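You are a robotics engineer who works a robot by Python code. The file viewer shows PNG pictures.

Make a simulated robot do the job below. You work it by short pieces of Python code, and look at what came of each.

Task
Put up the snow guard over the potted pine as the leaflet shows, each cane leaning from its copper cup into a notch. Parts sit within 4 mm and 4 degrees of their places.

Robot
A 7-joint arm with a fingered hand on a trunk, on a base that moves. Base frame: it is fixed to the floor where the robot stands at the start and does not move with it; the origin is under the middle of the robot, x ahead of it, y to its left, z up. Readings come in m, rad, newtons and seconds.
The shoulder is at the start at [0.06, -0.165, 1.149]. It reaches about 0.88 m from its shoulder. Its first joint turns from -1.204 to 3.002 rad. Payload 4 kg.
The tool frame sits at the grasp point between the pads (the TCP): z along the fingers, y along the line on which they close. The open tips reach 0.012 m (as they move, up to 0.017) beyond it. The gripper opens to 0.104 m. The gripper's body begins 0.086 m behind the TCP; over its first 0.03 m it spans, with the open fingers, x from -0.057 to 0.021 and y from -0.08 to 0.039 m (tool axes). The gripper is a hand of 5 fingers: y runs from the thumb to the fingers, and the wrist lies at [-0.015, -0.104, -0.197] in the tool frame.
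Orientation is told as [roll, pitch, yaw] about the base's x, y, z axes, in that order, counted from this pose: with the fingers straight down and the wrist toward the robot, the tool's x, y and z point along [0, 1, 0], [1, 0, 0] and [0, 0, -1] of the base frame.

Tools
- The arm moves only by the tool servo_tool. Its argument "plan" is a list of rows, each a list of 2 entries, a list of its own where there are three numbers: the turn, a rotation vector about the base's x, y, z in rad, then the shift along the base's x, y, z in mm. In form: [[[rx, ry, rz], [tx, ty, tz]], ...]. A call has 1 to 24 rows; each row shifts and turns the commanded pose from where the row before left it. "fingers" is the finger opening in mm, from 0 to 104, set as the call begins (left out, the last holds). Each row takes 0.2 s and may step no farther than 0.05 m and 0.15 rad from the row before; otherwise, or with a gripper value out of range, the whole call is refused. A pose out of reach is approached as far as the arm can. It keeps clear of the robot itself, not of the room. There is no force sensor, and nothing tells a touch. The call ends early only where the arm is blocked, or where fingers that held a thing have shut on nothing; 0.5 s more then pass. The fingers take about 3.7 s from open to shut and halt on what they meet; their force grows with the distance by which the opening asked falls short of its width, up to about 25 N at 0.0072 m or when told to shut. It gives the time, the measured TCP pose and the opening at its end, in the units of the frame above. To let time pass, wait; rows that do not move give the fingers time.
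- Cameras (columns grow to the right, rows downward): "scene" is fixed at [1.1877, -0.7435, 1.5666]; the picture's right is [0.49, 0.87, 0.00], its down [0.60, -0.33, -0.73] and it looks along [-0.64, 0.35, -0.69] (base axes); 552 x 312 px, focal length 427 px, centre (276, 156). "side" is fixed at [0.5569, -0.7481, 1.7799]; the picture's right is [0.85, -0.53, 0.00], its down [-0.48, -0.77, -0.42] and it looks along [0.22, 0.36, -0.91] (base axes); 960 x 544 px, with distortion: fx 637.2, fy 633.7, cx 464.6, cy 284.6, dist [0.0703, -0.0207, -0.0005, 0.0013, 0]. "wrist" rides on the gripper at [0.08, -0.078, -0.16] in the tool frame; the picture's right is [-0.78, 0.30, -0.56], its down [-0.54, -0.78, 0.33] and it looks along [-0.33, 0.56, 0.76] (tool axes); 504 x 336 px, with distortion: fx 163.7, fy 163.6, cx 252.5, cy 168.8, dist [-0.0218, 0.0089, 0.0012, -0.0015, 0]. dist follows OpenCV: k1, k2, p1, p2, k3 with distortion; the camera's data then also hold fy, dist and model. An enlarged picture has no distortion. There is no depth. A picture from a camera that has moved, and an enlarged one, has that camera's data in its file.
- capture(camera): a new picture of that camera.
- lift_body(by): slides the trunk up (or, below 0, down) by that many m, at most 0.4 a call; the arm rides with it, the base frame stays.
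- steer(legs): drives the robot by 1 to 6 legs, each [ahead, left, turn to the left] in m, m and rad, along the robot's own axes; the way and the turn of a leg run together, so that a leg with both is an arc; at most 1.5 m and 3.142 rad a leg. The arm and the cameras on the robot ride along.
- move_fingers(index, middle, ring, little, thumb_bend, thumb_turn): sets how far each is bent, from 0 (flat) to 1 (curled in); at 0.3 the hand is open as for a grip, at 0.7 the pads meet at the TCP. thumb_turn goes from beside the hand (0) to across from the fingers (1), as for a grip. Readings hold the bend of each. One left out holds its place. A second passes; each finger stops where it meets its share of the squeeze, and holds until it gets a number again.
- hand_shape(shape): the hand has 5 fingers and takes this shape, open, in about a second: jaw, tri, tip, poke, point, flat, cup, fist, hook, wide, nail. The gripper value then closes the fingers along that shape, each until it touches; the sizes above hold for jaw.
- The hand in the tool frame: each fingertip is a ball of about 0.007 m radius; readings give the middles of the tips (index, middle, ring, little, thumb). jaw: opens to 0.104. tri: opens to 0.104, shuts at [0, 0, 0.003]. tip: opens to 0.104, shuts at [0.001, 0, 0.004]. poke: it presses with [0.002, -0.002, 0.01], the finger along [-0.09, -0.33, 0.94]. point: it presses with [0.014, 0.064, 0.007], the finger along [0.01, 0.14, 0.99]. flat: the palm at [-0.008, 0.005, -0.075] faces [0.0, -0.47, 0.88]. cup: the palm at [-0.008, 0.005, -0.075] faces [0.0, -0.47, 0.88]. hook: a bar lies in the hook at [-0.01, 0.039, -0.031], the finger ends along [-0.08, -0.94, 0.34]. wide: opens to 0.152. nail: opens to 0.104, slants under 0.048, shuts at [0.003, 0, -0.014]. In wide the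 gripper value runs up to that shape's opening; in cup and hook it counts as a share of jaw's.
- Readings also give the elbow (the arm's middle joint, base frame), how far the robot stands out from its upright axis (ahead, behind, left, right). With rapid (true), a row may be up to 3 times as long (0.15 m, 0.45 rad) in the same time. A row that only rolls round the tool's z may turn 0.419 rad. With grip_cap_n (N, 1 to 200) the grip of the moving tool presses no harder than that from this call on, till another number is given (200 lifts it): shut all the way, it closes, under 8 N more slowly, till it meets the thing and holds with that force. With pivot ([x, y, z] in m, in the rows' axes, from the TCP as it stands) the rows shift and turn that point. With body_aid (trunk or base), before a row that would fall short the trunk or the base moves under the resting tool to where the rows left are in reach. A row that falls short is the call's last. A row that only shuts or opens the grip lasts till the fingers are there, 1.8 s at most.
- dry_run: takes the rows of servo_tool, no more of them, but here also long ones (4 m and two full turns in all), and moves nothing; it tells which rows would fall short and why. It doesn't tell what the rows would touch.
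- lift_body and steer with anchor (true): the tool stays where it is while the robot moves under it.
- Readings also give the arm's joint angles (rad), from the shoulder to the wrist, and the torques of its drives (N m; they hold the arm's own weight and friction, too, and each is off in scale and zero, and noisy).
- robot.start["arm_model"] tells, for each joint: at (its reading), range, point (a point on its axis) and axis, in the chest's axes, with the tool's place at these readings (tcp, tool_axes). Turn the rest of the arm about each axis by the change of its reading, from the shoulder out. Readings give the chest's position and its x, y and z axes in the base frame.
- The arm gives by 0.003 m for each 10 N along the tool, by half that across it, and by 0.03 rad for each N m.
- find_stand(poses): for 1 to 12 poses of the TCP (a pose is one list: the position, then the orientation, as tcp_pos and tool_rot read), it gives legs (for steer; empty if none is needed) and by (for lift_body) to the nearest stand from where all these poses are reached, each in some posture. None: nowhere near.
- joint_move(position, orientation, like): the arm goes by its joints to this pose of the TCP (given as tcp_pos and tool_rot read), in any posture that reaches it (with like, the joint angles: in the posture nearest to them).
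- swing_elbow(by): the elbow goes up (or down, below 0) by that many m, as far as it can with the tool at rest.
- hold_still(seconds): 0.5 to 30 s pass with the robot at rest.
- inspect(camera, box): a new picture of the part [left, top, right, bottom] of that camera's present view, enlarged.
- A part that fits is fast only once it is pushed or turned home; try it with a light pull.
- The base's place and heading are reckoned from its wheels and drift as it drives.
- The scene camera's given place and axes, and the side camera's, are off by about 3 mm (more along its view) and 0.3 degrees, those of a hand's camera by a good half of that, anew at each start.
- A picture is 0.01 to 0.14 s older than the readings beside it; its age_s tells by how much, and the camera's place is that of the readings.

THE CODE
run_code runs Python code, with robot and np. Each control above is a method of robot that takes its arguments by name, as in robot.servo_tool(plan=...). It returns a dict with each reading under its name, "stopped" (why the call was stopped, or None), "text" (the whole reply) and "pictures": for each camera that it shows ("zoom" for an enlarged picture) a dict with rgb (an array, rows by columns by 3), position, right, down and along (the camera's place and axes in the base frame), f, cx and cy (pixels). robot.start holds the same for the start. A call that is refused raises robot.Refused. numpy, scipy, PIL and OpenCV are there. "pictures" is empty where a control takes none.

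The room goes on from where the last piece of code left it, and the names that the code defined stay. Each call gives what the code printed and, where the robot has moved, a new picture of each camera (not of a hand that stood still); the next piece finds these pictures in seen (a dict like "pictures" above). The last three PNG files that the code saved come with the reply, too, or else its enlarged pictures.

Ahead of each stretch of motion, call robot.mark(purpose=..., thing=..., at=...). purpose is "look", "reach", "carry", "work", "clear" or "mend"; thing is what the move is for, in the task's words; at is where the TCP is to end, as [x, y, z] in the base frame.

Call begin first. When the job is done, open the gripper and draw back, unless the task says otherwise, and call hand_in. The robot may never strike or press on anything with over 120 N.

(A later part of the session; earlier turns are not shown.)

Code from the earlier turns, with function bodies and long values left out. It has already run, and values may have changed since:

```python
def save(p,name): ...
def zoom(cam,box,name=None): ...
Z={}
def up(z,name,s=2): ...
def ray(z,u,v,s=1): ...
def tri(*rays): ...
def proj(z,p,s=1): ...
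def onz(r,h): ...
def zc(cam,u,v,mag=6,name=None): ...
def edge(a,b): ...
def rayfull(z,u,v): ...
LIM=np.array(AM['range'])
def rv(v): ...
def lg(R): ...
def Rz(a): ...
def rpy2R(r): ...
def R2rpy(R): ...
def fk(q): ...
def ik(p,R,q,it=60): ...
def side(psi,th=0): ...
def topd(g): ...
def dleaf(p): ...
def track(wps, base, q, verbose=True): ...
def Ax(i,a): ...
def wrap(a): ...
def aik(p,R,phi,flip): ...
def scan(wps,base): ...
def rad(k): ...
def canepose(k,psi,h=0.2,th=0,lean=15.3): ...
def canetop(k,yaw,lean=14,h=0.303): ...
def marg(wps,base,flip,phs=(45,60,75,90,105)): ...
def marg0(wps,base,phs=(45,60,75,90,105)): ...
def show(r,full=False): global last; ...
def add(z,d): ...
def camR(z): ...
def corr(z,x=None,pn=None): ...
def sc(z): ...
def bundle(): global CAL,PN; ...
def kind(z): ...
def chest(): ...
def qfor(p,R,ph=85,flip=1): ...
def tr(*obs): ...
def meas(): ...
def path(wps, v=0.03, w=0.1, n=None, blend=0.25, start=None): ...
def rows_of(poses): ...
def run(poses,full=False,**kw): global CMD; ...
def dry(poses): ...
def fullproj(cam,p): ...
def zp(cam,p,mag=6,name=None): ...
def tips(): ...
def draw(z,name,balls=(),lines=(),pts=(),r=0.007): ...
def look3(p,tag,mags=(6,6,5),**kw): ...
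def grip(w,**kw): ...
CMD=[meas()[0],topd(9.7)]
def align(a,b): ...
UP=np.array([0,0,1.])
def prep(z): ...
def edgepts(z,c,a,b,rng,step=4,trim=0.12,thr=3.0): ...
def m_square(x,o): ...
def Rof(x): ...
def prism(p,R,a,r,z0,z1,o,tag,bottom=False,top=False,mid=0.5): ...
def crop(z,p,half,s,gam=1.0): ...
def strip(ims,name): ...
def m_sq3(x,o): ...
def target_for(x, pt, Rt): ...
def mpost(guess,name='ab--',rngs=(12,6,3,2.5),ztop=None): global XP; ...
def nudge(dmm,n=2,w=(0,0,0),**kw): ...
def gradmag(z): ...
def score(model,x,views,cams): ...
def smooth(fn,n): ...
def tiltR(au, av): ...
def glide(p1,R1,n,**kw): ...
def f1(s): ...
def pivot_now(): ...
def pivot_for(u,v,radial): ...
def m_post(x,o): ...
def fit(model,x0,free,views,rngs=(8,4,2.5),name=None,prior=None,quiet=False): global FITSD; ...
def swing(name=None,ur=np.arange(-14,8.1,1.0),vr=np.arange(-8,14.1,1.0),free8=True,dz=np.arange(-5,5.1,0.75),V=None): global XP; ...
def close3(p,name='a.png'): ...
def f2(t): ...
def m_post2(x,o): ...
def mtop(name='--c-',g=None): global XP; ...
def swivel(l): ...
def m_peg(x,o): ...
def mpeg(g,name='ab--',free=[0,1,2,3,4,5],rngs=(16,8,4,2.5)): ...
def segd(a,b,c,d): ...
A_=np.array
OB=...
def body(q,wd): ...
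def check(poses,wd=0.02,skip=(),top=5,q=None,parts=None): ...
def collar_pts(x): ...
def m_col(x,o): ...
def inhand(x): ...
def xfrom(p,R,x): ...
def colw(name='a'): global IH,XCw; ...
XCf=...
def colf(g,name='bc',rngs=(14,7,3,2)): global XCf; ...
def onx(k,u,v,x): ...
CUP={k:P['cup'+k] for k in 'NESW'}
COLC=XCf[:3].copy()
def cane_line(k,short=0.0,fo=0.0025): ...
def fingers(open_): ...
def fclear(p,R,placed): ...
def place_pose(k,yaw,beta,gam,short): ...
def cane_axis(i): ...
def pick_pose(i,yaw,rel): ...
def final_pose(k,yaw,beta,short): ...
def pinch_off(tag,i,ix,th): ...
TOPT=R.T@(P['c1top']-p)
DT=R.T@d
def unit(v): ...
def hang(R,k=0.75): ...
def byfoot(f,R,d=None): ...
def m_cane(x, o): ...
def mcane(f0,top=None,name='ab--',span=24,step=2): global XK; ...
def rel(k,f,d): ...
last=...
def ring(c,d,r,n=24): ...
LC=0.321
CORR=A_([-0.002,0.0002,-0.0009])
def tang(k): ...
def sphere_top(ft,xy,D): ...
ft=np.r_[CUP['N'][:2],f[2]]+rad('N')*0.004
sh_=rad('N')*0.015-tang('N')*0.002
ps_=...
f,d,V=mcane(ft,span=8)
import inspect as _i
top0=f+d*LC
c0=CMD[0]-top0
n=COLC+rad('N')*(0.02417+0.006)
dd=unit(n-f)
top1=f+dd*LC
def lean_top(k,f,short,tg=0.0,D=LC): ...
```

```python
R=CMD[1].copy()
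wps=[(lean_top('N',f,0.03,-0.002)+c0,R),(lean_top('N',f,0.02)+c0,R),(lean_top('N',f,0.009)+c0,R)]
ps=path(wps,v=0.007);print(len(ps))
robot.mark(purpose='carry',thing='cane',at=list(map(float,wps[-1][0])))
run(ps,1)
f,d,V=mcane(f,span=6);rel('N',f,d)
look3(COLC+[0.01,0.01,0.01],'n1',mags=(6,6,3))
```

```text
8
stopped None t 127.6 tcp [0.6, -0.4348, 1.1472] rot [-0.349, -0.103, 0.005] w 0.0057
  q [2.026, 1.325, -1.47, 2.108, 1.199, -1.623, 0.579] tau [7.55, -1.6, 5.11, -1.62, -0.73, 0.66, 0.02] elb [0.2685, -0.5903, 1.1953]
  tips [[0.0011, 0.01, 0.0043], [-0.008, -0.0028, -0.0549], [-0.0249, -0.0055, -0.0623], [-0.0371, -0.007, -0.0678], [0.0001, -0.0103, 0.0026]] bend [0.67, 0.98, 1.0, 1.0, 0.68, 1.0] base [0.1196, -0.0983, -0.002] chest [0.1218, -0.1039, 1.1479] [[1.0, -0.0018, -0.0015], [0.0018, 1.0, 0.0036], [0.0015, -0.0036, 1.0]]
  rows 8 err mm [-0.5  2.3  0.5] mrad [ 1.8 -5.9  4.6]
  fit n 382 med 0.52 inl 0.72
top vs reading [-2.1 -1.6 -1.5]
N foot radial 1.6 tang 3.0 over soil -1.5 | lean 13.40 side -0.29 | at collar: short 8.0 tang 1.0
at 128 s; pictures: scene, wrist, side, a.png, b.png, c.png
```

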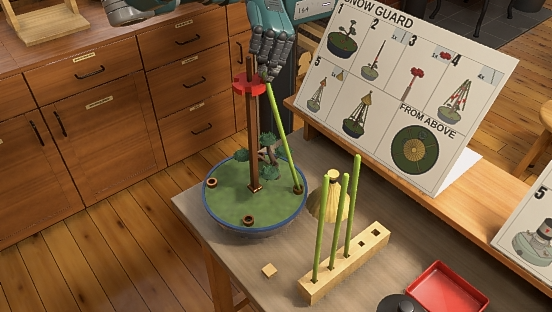

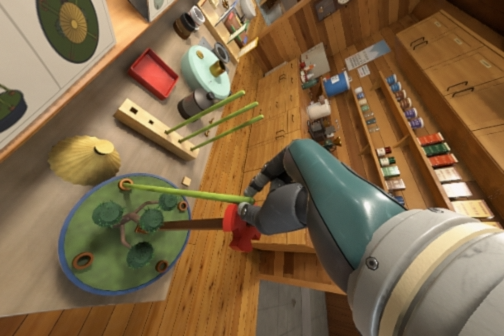

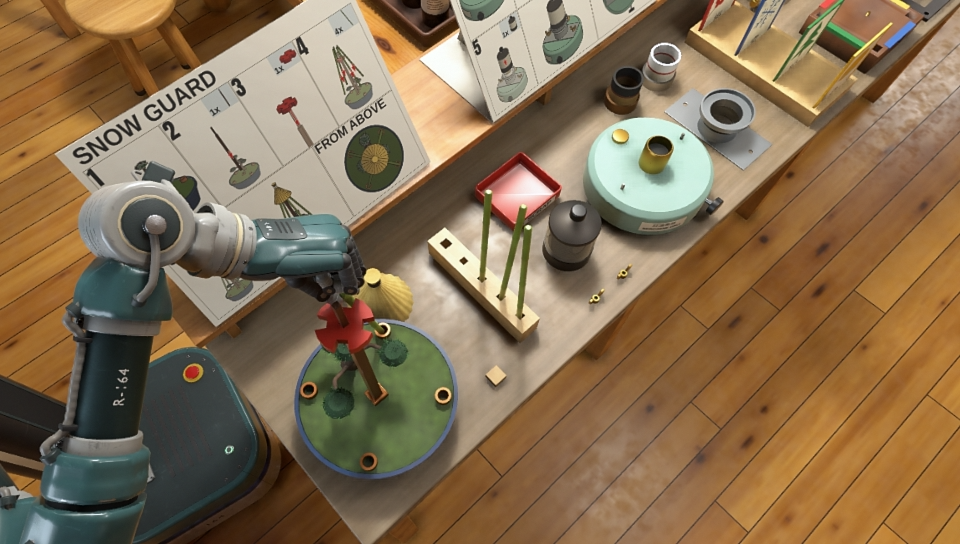

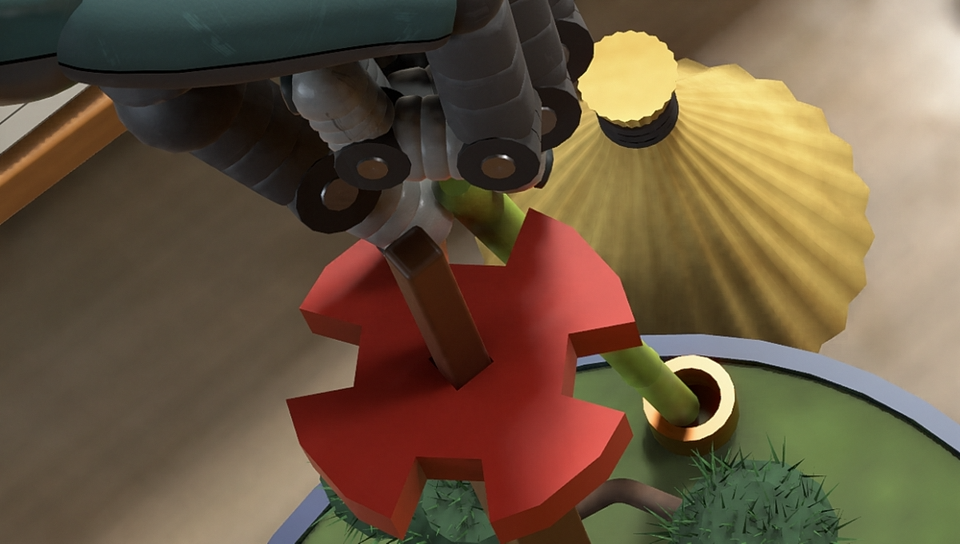

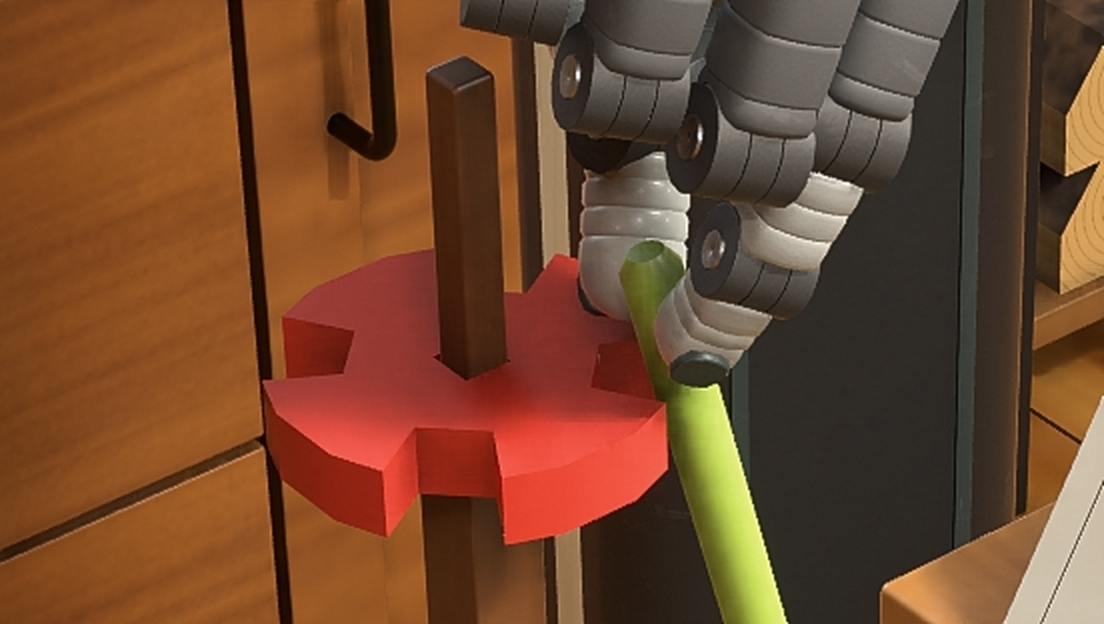

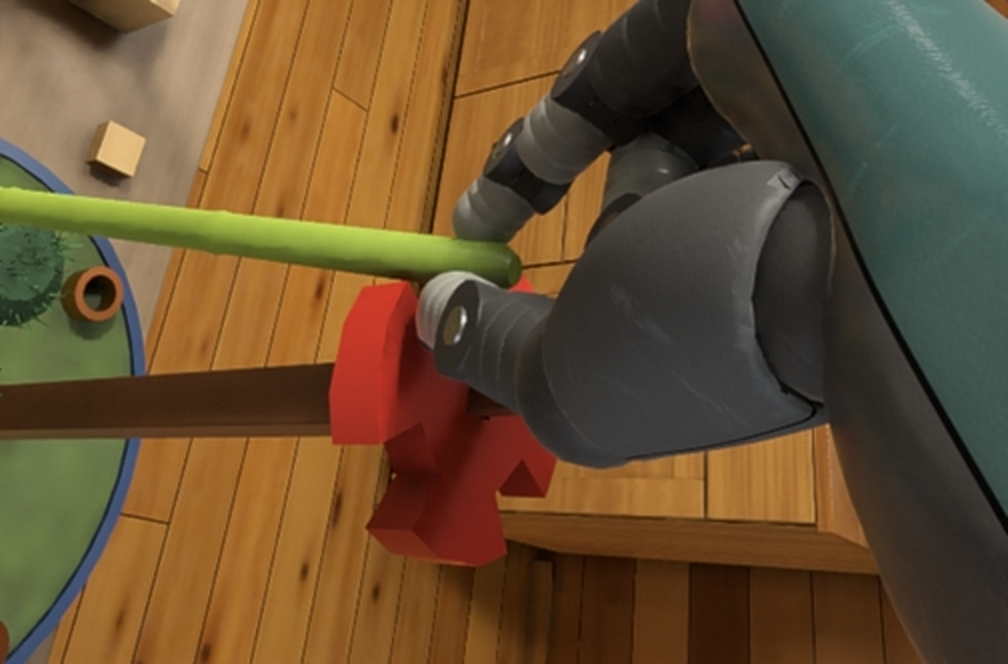

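```python
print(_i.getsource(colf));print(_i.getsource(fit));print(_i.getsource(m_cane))
f,d,V=mcane(f,span=6,name='abc-');rel('N',f,d)
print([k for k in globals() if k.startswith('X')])
```

```text
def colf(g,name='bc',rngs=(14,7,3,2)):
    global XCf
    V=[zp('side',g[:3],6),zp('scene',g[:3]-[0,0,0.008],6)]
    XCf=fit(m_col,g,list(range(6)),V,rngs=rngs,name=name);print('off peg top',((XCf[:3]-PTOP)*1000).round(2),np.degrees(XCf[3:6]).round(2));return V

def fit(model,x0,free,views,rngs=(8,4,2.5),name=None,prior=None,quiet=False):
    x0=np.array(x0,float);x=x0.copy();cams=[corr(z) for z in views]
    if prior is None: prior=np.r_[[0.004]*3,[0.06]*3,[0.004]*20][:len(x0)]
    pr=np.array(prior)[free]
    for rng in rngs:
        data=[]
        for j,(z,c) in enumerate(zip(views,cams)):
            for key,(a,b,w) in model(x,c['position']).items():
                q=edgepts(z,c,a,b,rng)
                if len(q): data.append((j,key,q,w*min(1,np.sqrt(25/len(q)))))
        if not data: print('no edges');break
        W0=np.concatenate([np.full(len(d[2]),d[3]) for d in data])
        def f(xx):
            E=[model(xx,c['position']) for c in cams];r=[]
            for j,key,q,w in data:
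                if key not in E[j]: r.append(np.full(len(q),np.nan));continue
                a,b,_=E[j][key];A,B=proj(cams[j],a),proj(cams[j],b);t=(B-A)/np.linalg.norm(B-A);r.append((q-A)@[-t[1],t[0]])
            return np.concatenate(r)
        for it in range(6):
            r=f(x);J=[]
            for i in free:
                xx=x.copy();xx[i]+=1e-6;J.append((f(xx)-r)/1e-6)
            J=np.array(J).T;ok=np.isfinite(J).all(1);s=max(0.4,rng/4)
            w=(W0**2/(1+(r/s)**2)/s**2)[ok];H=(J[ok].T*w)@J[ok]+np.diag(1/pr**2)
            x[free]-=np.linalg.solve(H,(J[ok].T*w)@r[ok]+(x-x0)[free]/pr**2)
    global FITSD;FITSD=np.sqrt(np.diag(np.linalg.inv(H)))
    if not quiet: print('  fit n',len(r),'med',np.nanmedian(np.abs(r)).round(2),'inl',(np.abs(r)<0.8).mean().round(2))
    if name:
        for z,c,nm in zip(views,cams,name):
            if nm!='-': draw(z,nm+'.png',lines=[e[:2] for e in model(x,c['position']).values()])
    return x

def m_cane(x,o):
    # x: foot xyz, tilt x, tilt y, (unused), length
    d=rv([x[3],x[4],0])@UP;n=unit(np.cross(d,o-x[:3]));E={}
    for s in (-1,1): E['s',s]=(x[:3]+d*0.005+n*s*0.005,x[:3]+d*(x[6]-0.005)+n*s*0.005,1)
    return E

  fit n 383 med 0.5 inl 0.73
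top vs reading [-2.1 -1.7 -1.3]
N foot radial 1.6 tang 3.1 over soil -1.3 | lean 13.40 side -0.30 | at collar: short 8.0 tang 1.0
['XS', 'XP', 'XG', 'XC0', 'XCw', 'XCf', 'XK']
at 128 s; pictures: a.png, b.png, c.png
```

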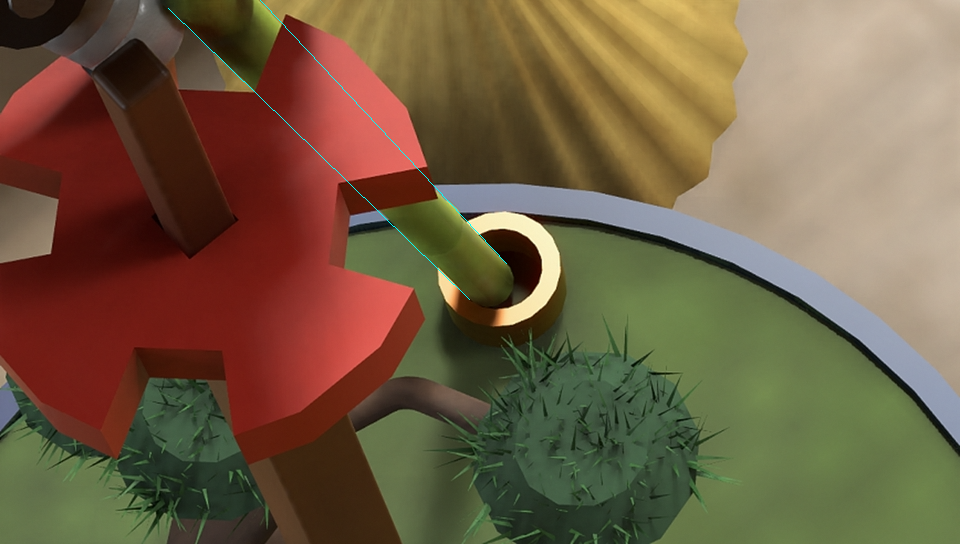

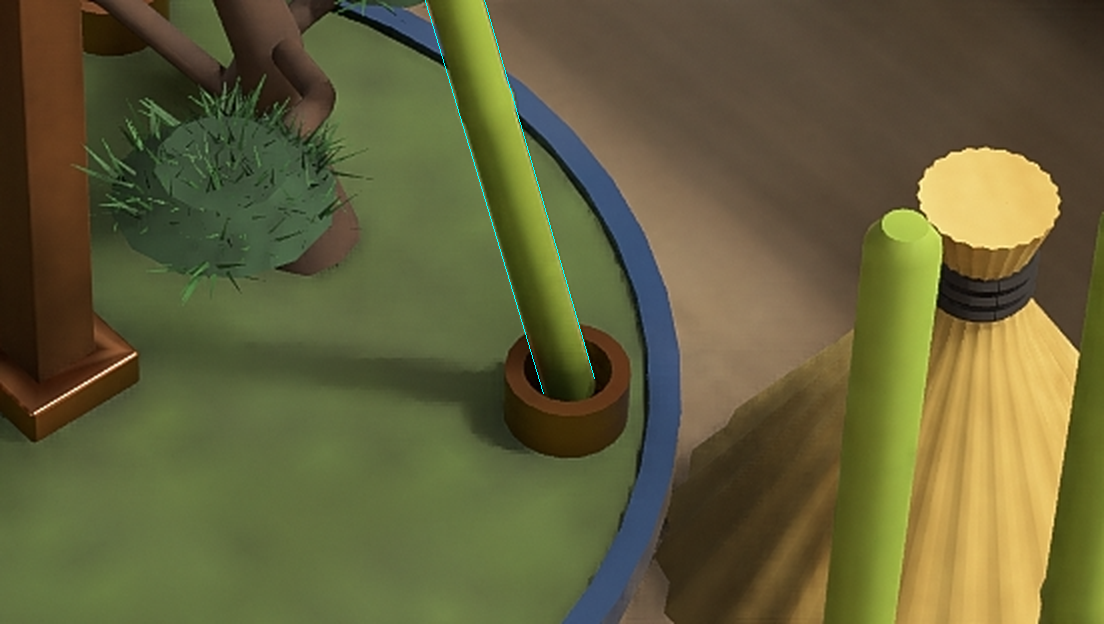

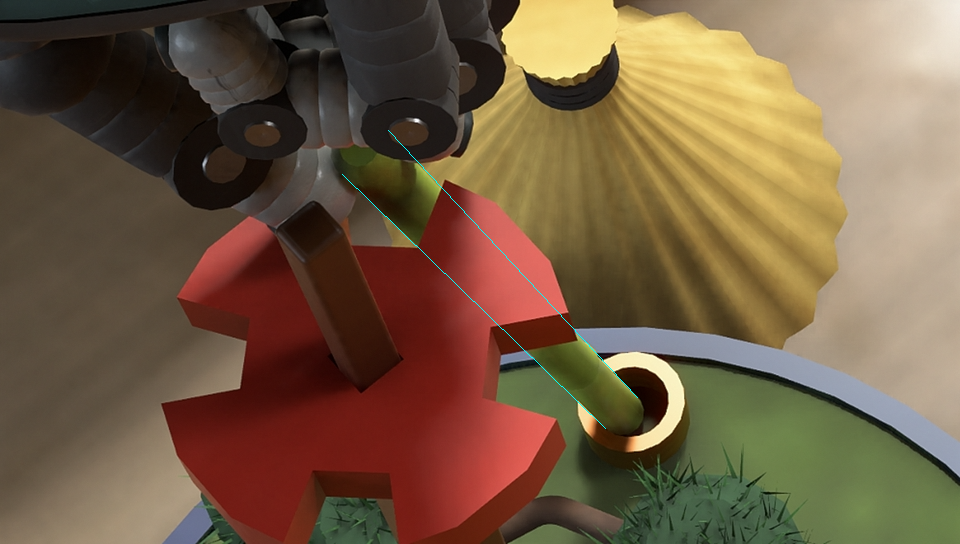

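```python
print(meas()[1]@DT,hang(meas()[1]),d,TOPT,DT)
XC1=XCf.copy();V=colf(XCf,name='--');print(XCf,XC1)
```

```text
[-0.0982 -0.2125  0.9722] [-0.0741 -0.1602  0.9843] [-0.1275 -0.1935  0.9728] [-0.0035 -0.0002 -0.0052] [-0.5334  0.0012 -0.8459]
  fit n 494 med 0.23 inl 0.81
off peg top [ -0.08  -0.61 -49.07] [-0.01  0.03 10.55]
[ 0.5822 -0.4611  1.1322 -0.0002  0.0005  0.1842  0.019   0.006   0.0324  0.009   0.0085  0.0119] [ 0.5822 -0.4611  1.1323  0.0007  0.0004  0.1841  0.019   0.006   0.0324  0.009   0.0085  0.0119]
at 128 s; pictures: 457_zoom.png, 458_zoom.png
```

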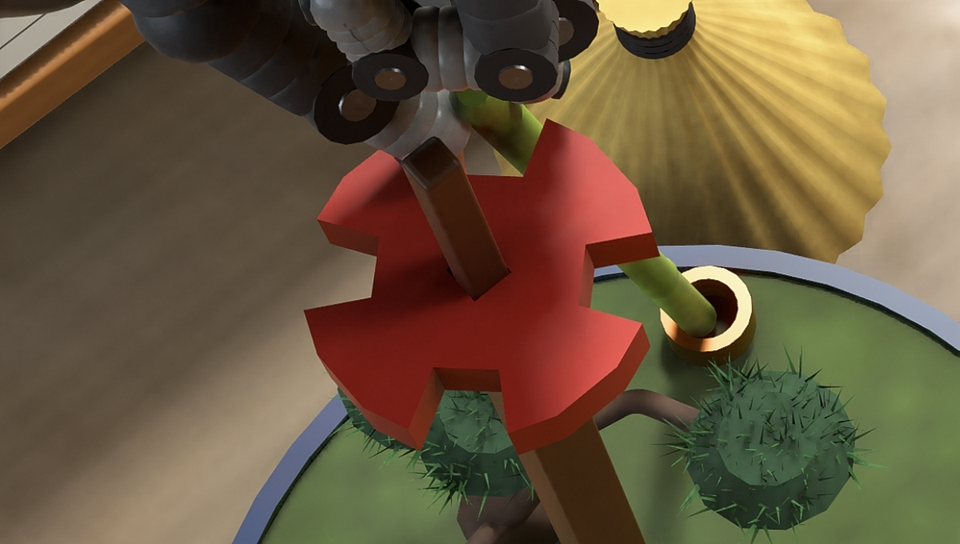

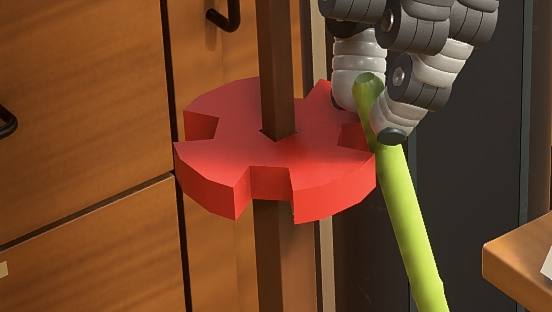

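```python
def top_on(z,u,v,f,d):
    o,r=ray(corr(z),u,v,sc(z));A=np.c_[d,-r];s,t=np.linalg.lstsq(A,o-f,rcond=None)[0]
    T=f+d*s;print('top',T,'miss mm %.1f'%(np.linalg.norm(T-o-r*t)*1000));return T
T=top_on(Z['n1_scene'],647,252,f,d);f=T-d*LC;rel('N',f,d)
p,R=meas();print(R.T@(T-p-CORR))
```

```text
top [ 0.597  -0.438   1.1523] miss mm 0.2
N foot radial 1.5 tang 3.1 over soil -0.9 | lean 13.40 side -0.30 | at collar: short 8.0 tang 1.0
[-0.0053 -0.0004 -0.0045]
at 128 s; pictures: none, as the robot has not moved
```

```python
p,R=meas();PIN=R.T@(T-d*0.010-CMD[0]);print(PIN)
for w in [(0,0,0),(0.0,-0.1,0),(0.03,-0.11,0),(0.06,-0.12,0),(0.092,-0.114,0)]:
    R1=rv(w)@CMD[1]
    for s in (0.008,0.004):
        f1,d1=cane_line('N',s,0.004);f1[2]=0.8401
        p1=f1+d1*(LC-0.010)-R1@PIN
        print(w,s,p1,round(fclear(p1+(p-CMD[0])+CORR,R1,[]),4),hang(R1),d1)
```

```text
[ 0.0023 -0.0026  0.0033]
(0, 0, 0) 0.008 [ 0.6011 -0.4379  1.1461] 0.0072 [-0.0705 -0.1585  0.9848] [-0.1383 -0.1971  0.9706]
(0, 0, 0) 0.004 [ 0.5989 -0.4411  1.1451] 0.0037 [-0.0705 -0.1585  0.9848] [-0.1455 -0.2074  0.9674]
(0.0, -0.1, 0) 0.008 [ 0.6007 -0.4379  1.1463] 0.0052 [-0.1437 -0.1589  0.9768] [-0.1383 -0.1971  0.9706]
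(0.0, -0.1, 0) 0.004 [ 0.5984 -0.4411  1.1453] 0.0019 [-0.1437 -0.1589  0.9768] [-0.1455 -0.2074  0.9674]
(0.03, -0.11, 0) 0.008 [ 0.6006 -0.438   1.1463] 0.0037 [-0.151  -0.1811  0.9718] [-0.1383 -0.1971  0.9706]
(0.03, -0.11, 0) 0.004 [ 0.5984 -0.4412  1.1453] 0.0005 [-0.151  -0.1811  0.9718] [-0.1455 -0.2074  0.9674]
(0.06, -0.12, 0) 0.008 [ 0.6006 -0.4381  1.1462] 0.0022 [-0.1581 -0.2031  0.9663] [-0.1383 -0.1971  0.9706]
(0.06, -0.12, 0) 0.004 [ 0.5984 -0.4413  1.1452] -0.0009 [-0.1581 -0.2031  0.9663] [-0.1455 -0.2074  0.9674]
(0.092, -0.114, 0) 0.008 [ 0.6006 -0.4383  1.1462] 0.0009 [-0.1537 -0.2265  0.9618] [-0.1383 -0.1971  0.9706]
(0.092, -0.114, 0) 0.004 [ 0.5984 -0.4415  1.1452] -0.0021 [-0.1537 -0.2265  0.9618] [-0.1455 -0.2074  0.9674]
at 128 s; pictures: none, as the robot has not moved
```

```python
R1=rv([0.06,-0.115,0])@CMD[1]
p1=CMD[0]+CMD[1]@A_([0.0007,0,0.0033])-R1@A_([0.0007,0,0.0033])+[0,0,0.0007]
robot.mark(purpose='carry',thing='cane',at=list(map(float,p1)))
glide(p1,R1,4)
f,d,V=mcane(f,span=6,name='a---');rel('N',f,d)
look3(COLC+[0.01,0.01,0.01],'n2',mags=(0,6,3))
```

```text
stopped None t 128.9 tcp [0.5992, -0.4367, 1.1472] rot [-0.293, -0.217, -0.004] w 0.0057
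  q [2.005, 1.403, -1.452, 2.173, 1.155, -1.518, 0.635] tau [7.3, -1.39, 5.28, -1.71, -0.76, 0.72, 0.04] elb [0.2514, -0.598, 1.1803]
  rows 4 err mm [-0.9  0.6 -0.2] mrad [-3.3 -5.1  4.2]
  fit n 358 med 0.58 inl 0.7
top vs reading [-0.8 -0.7 -0.7]
N foot radial 4.2 tang -3.0 over soil -0.0 | lean 14.08 side 0.69 | at collar: short 7.2 tang 0.1
at 129 s; pictures: scene, wrist, side, a.png, b.png, c.png
```

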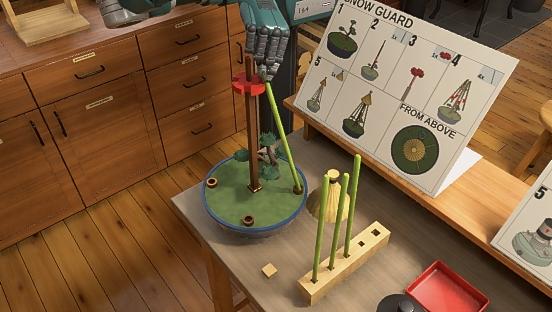

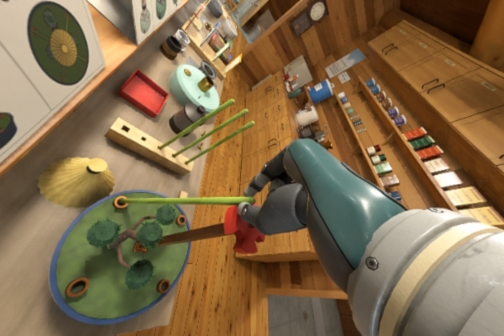

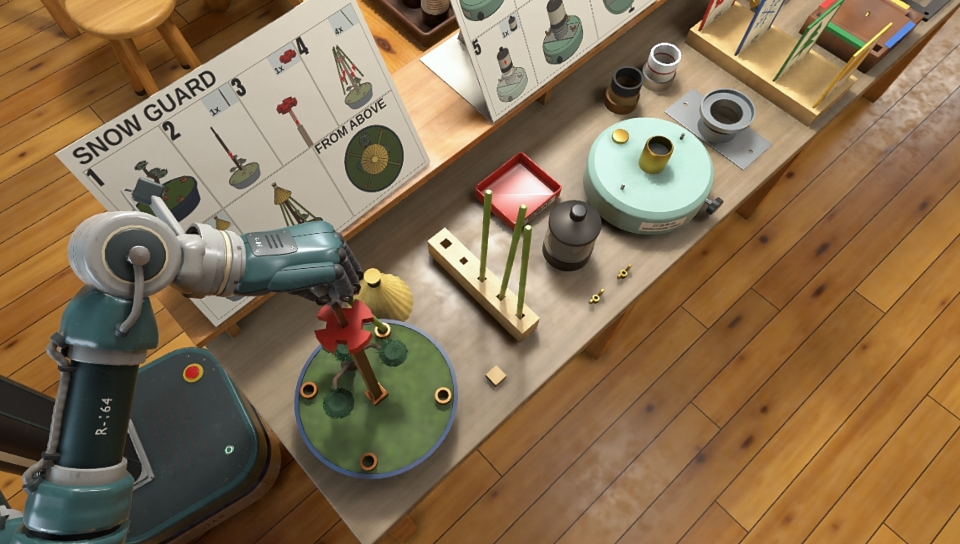

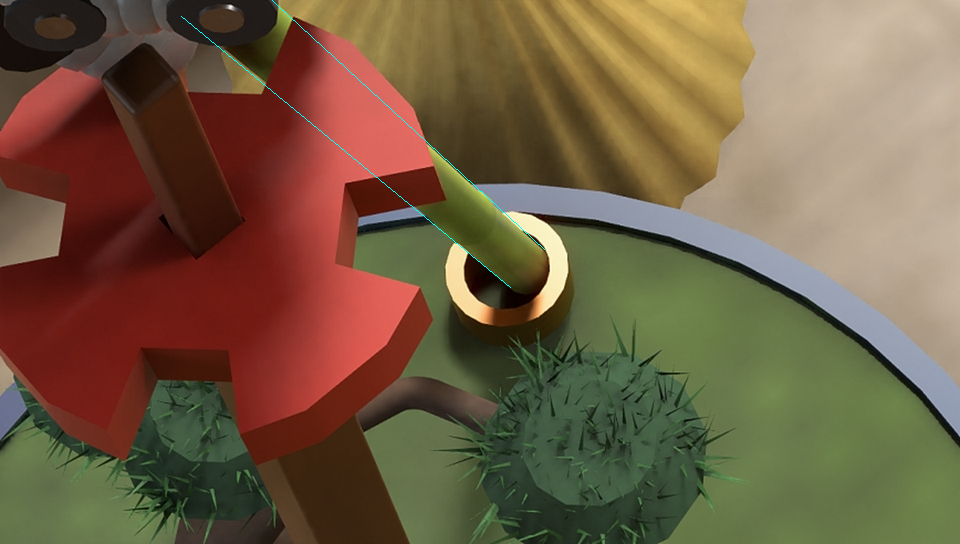

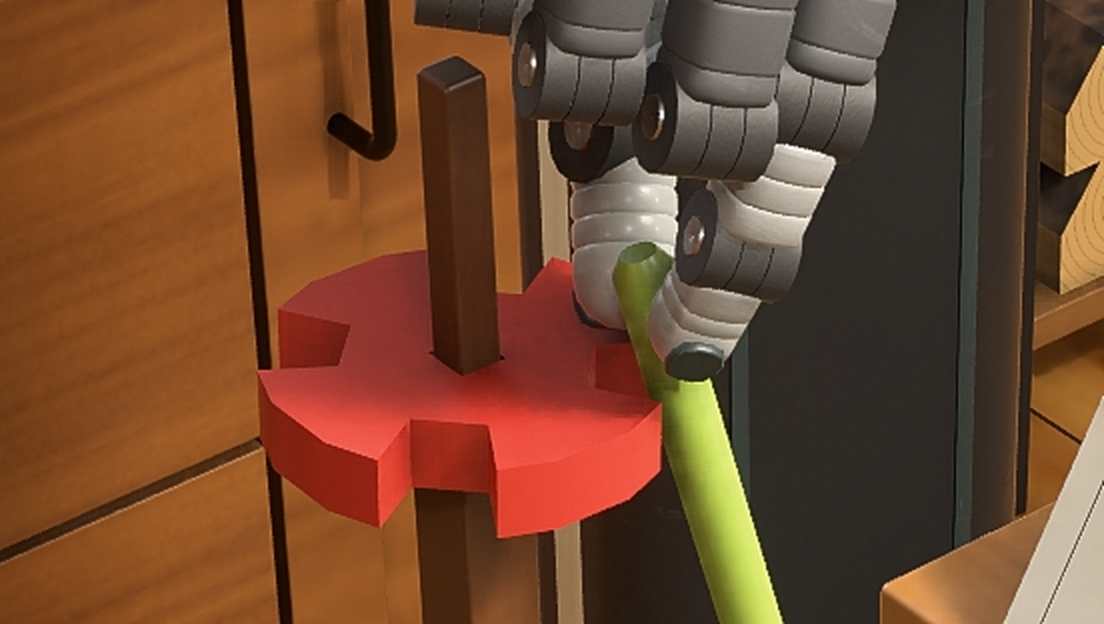

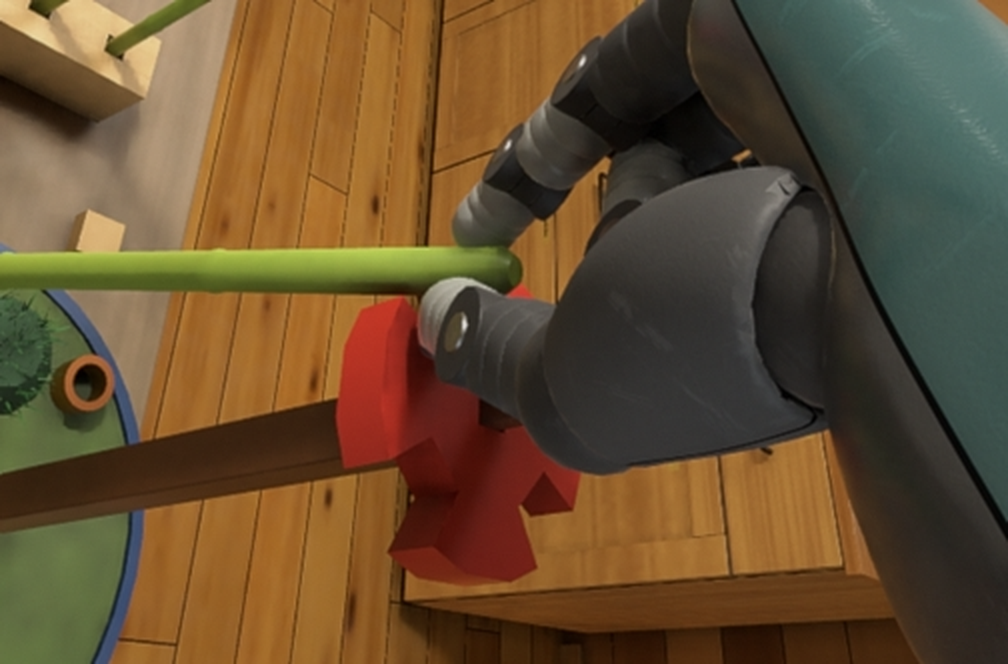

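```python
PP=A_([0.0007,0,0.0033])
R1=rv([0.018,0.04,0])@CMD[1]
p1=CMD[0]+CMD[1]@PP-R1@PP+[0,0,0.0008]
robot.mark(purpose='carry',thing='cane',at=list(map(float,p1)))
glide(p1,R1,2)
V=colf(XCf,name='--');COLC=XCf[:3].copy()
f,d,V=mcane(f,span=6,name='a---');rel('N',f,d)
look3(COLC+[0.01,0.01,0.01],'n3',mags=(0,6,3))
```

```text
stopped None t 129.9 tcp [0.5987, -0.4379, 1.1487] rot [-0.269, -0.175, -0.006] w 0.0057
  q [2.011, 1.388, -1.445, 2.136, 1.206, -1.539, 0.616] tau [8.09, -2.16, 5.43, -2.15, -0.66, 0.6, 0.01] elb [0.2542, -0.5957, 1.1872]
  rows 2 err mm [-1.5 -0.5  0.5] mrad [ 2.6 -3.3  6.8]
  fit n 494 med 0.23 inl 0.8
off peg top [ -0.04  -0.51 -49.06] [-0.02  0.02 10.55]
  fit n 346 med 0.52 inl 0.71
top vs reading [-0.7  0.7 -0.6]
N foot radial 3.4 tang 2.7 over soil 1.5 | lean 13.95 side -0.30 | at collar: short 7.4 tang 0.6
at 130 s; pictures: scene, wrist, side, a.png, b.png, c.png
```

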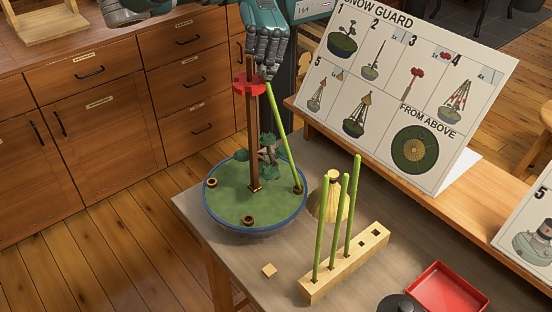

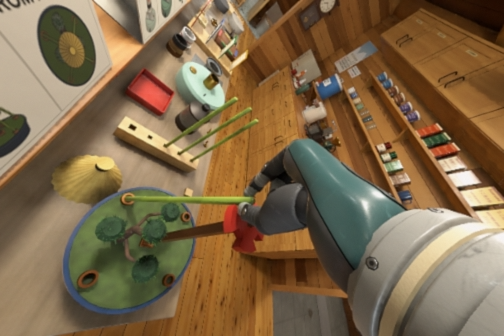

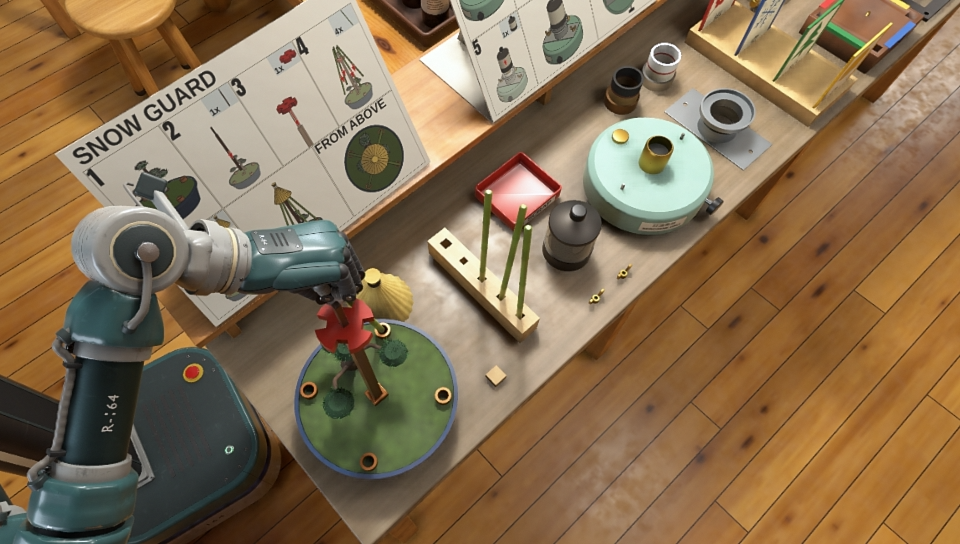

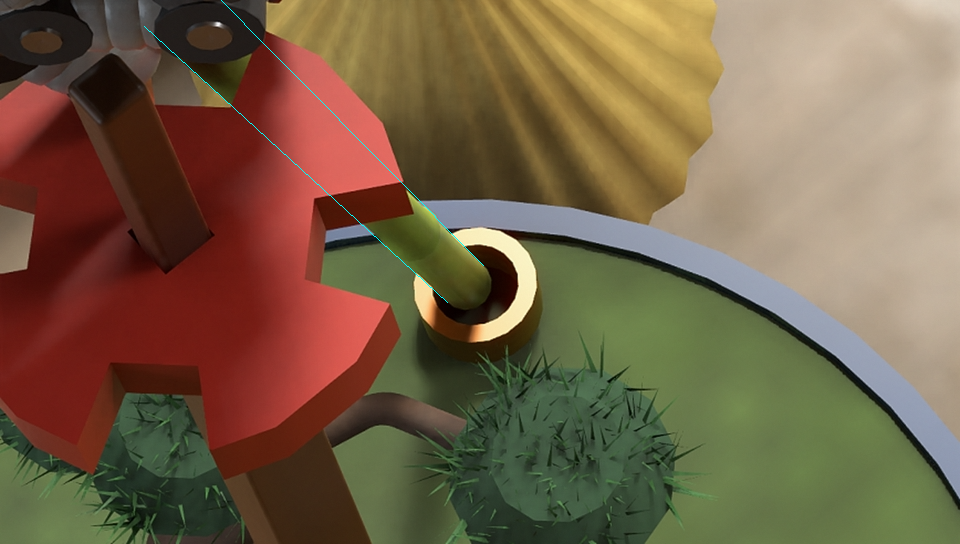

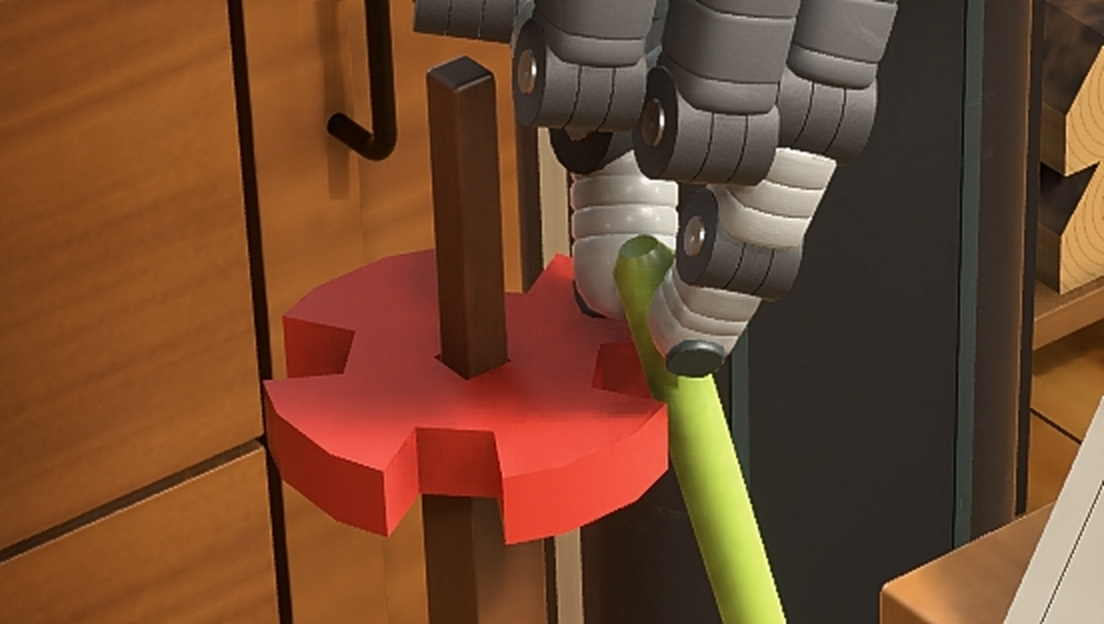

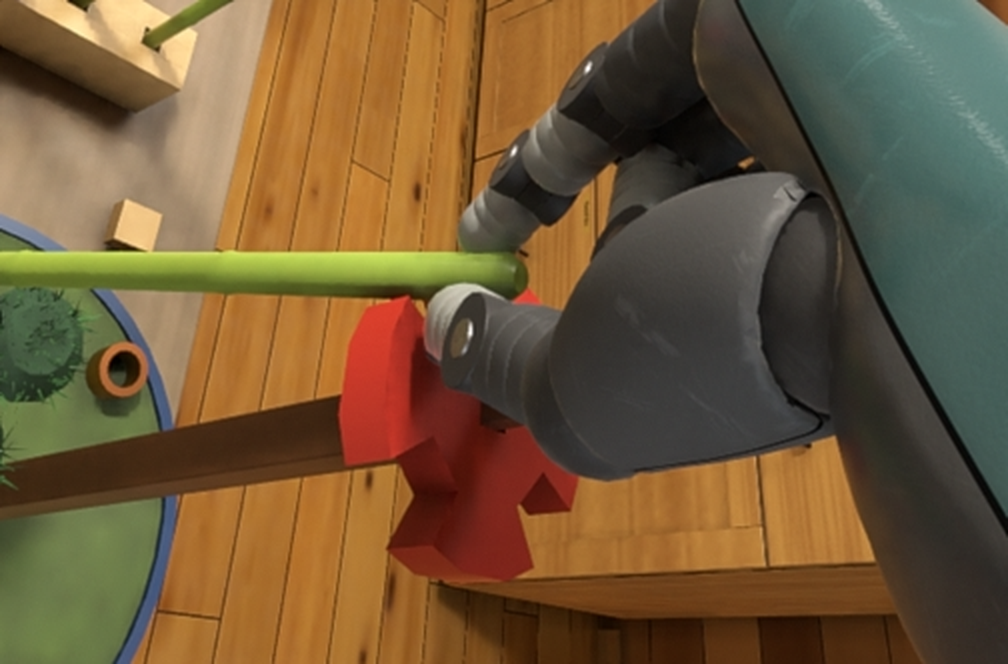

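```python
R1=rv([-0.004,-0.012,0])@CMD[1]
p1=CMD[0]+CMD[1]@PP-R1@PP+[0,0,-0.0016]
robot.mark(purpose='carry',thing='cane',at=list(map(float,p1)))
run([(p1+[0,0,0.0012],R1),(p1,R1)])
f,d,V=mcane(f,span=6,name='a---');rel('N',f,d)
V=colf(XCf,name='--')
look3(COLC+[0.01,0.01,0.01],'n3',mags=(0,6,0))
```

```text
stopped None t 130.6 tcp [0.5986, -0.4362, 1.1474] rot [-0.278, -0.189, -0.005] w 0.0057
  q [2.005, 1.393, -1.447, 2.147, 1.189, -1.529, 0.623] tau [7.41, -2.19, 5.22, -2.12, -0.73, 0.67, 0.04] elb [0.2525, -0.5968, 1.1868]
  rows 2 err mm [-1.6  1.2  0.8] mrad [-2.4 -5.2  6.2]
  fit n 349 med 0.53 inl 0.72
top vs reading [ 0.3 -1.2 -0.8]
N foot radial 4.4 tang 1.7 over soil 0.1 | lean 14.06 side -0.26 | at collar: short 7.4 tang -0.2
  fit n 509 med 0.24 inl 0.82
off peg top [  0.54  -0.46 -48.91] [-1.64 -0.18 10.51]
at 131 s; pictures: scene, wrist, side, a.png, b.png
```

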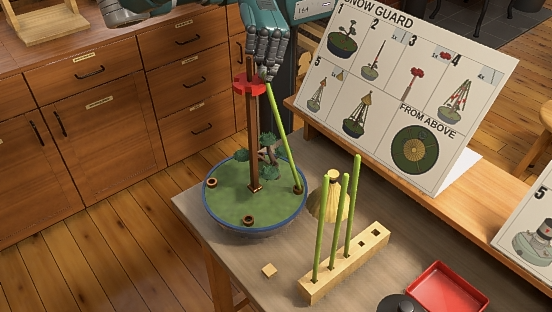

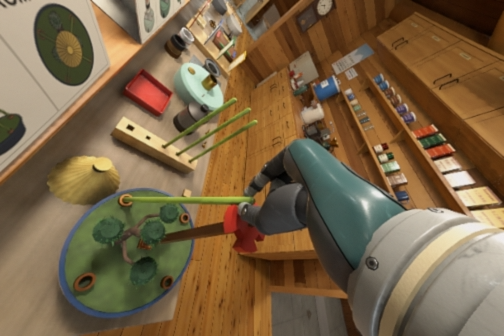

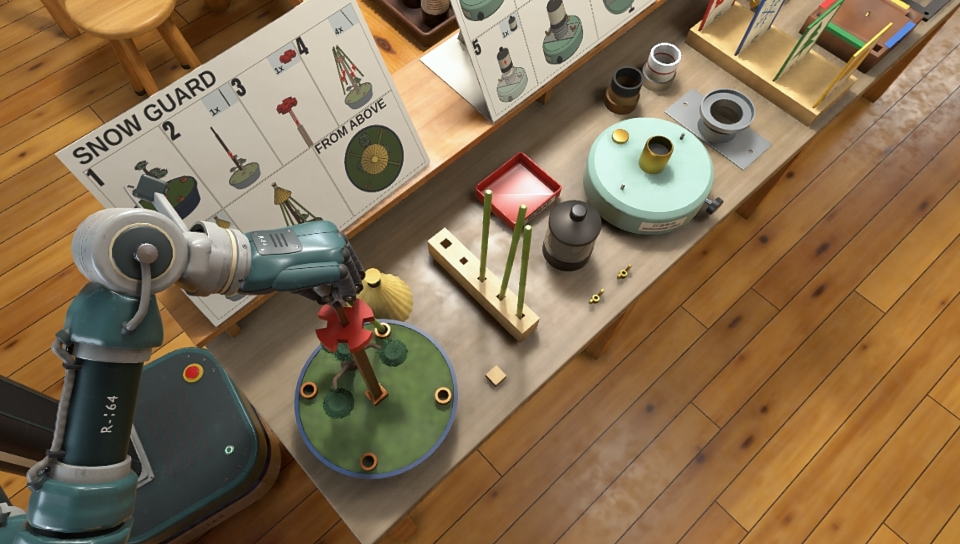

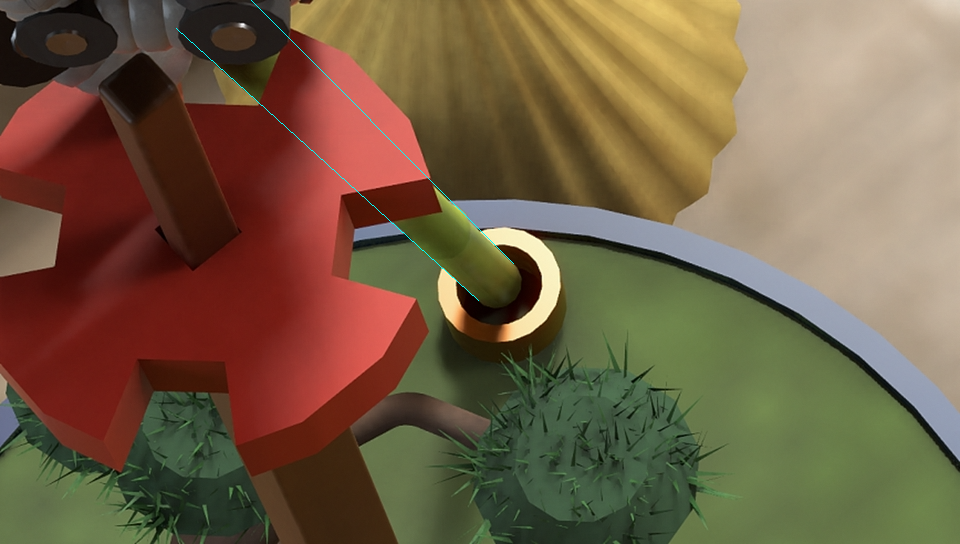

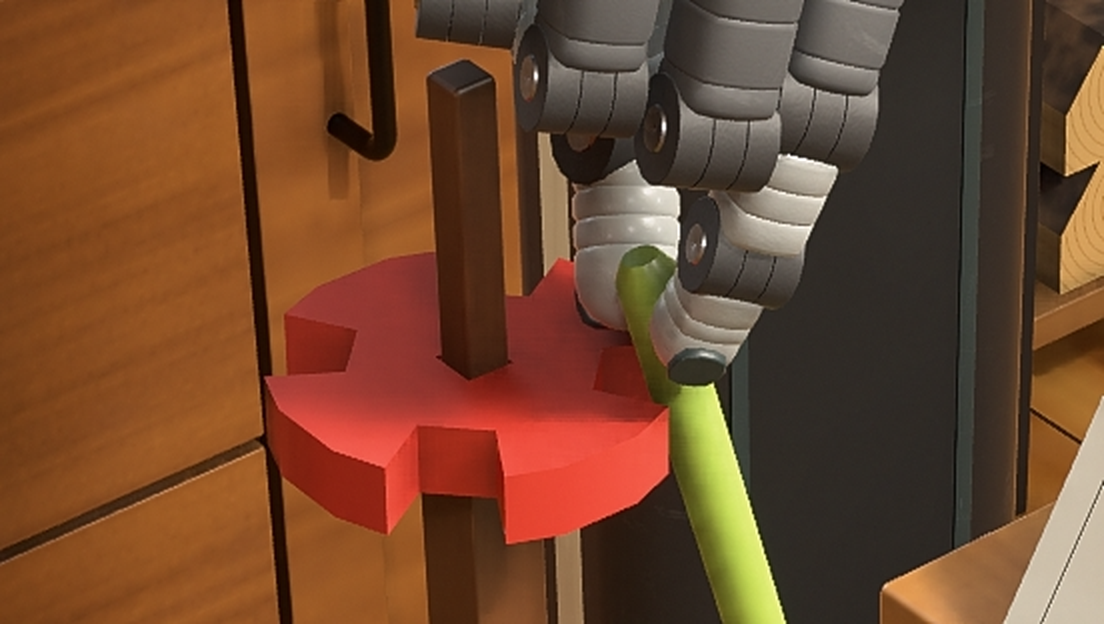

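```python
COLC=XC1[:3].copy()
fN,dN=cane_line('N',0,0.004);OB['c1']=(fN,fN+dN*LC,0.005)
SG=0.0088
def final2(k,yaw,beta,short,nat=21.5):
    # hand pose at the end, with the cane's unloaded direction leaning by nat degrees; gives rel for the pick
    dn=UP*np.cos(np.radians(nat))-rad(k)*np.sin(np.radians(nat))
    R=topd(yaw)@rv([0,np.radians(-beta),0]);dl=R.T@dn;g0=np.arctan2(dl[1],-dl[2])
    R=R@rv([g0,0,0]);dl=R.T@dn
    f,d=cane_line(k,short,0.004);f[2]=0.8403
    return f+d*(LC-SG)-R@PP,R,np.degrees(np.arctan2(dl[0],-dl[2])),np.degrees(g0),dl
for yaw in (40,48,55,60,66):
    for beta in (15,20,27,32):
        p,R,rl,g0,dl=final2('W',yaw,beta,0.005)
        print(yaw,beta,p,round(rl,1),round(g0,1),'clear',round(fclear(p,R,['N']),4))
print(LIM)
```

```text
40 15 [ 0.5609 -0.4458  1.1461] -35.6 6.9 clear 0.0002
40 20 [ 0.5607 -0.4456  1.1461] -40.6 7.4 clear 0.0037
40 27 [ 0.5605 -0.4453  1.146 ] -47.5 8.3 clear 0.0083
40 32 [ 0.5604 -0.445   1.1459] -52.4 9.2 clear 0.008
48 15 [ 0.5607 -0.446   1.1461] -36.3 3.4 clear 0.0014
48 20 [ 0.5605 -0.4458  1.1461] -41.3 3.6 clear 0.005
48 27 [ 0.5602 -0.4455  1.146 ] -48.3 4.1 clear 0.0102
48 32 [ 0.56   -0.4453  1.1459] -53.3 4.5 clear 0.0107
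55 15 [ 0.5606 -0.4461  1.1461] -36.5 0.2 clear 0.0019
55 20 [ 0.5603 -0.446   1.1461] -41.5 0.2 clear 0.0056
55 27 [ 0.56   -0.4457  1.146 ] -48.5 0.2 clear 0.0109
55 32 [ 0.5598 -0.4456  1.1459] -53.5 0.2 clear 0.0134
60 15 [ 0.5605 -0.4462  1.1461] -36.4 -2.1 clear 0.0021
60 20 [ 0.5602 -0.4461  1.1461] -41.4 -2.2 clear 0.0058
60 27 [ 0.5599 -0.4459  1.146 ] -48.4 -2.5 clear 0.011
60 32 [ 0.5596 -0.4458  1.1459] -53.4 -2.8 clear 0.0137
66 15 [ 0.5604 -0.4464  1.1461] -36.1 -4.8 clear 0.0019
66 20 [ 0.5602 -0.4463  1.1461] -41.1 -5.1 clear 0.0055
66 27 [ 0.5598 -0.4462  1.146 ] -48.0 -5.8 clear 0.0108
66 32 [ 0.5595 -0.4461  1.1459] -53.0 -6.4 clear 0.0124
[[-1.1519  2.9671]
 [-0.4014  2.5656]
 [-2.5656  2.5656]
 [ 0.0349  2.5133]
 [-2.8623  2.8623]
 [-2.0071  2.0071]
 [-3.002   3.002 ]]
at 131 s; pictures: none, as the robot has not moved
```

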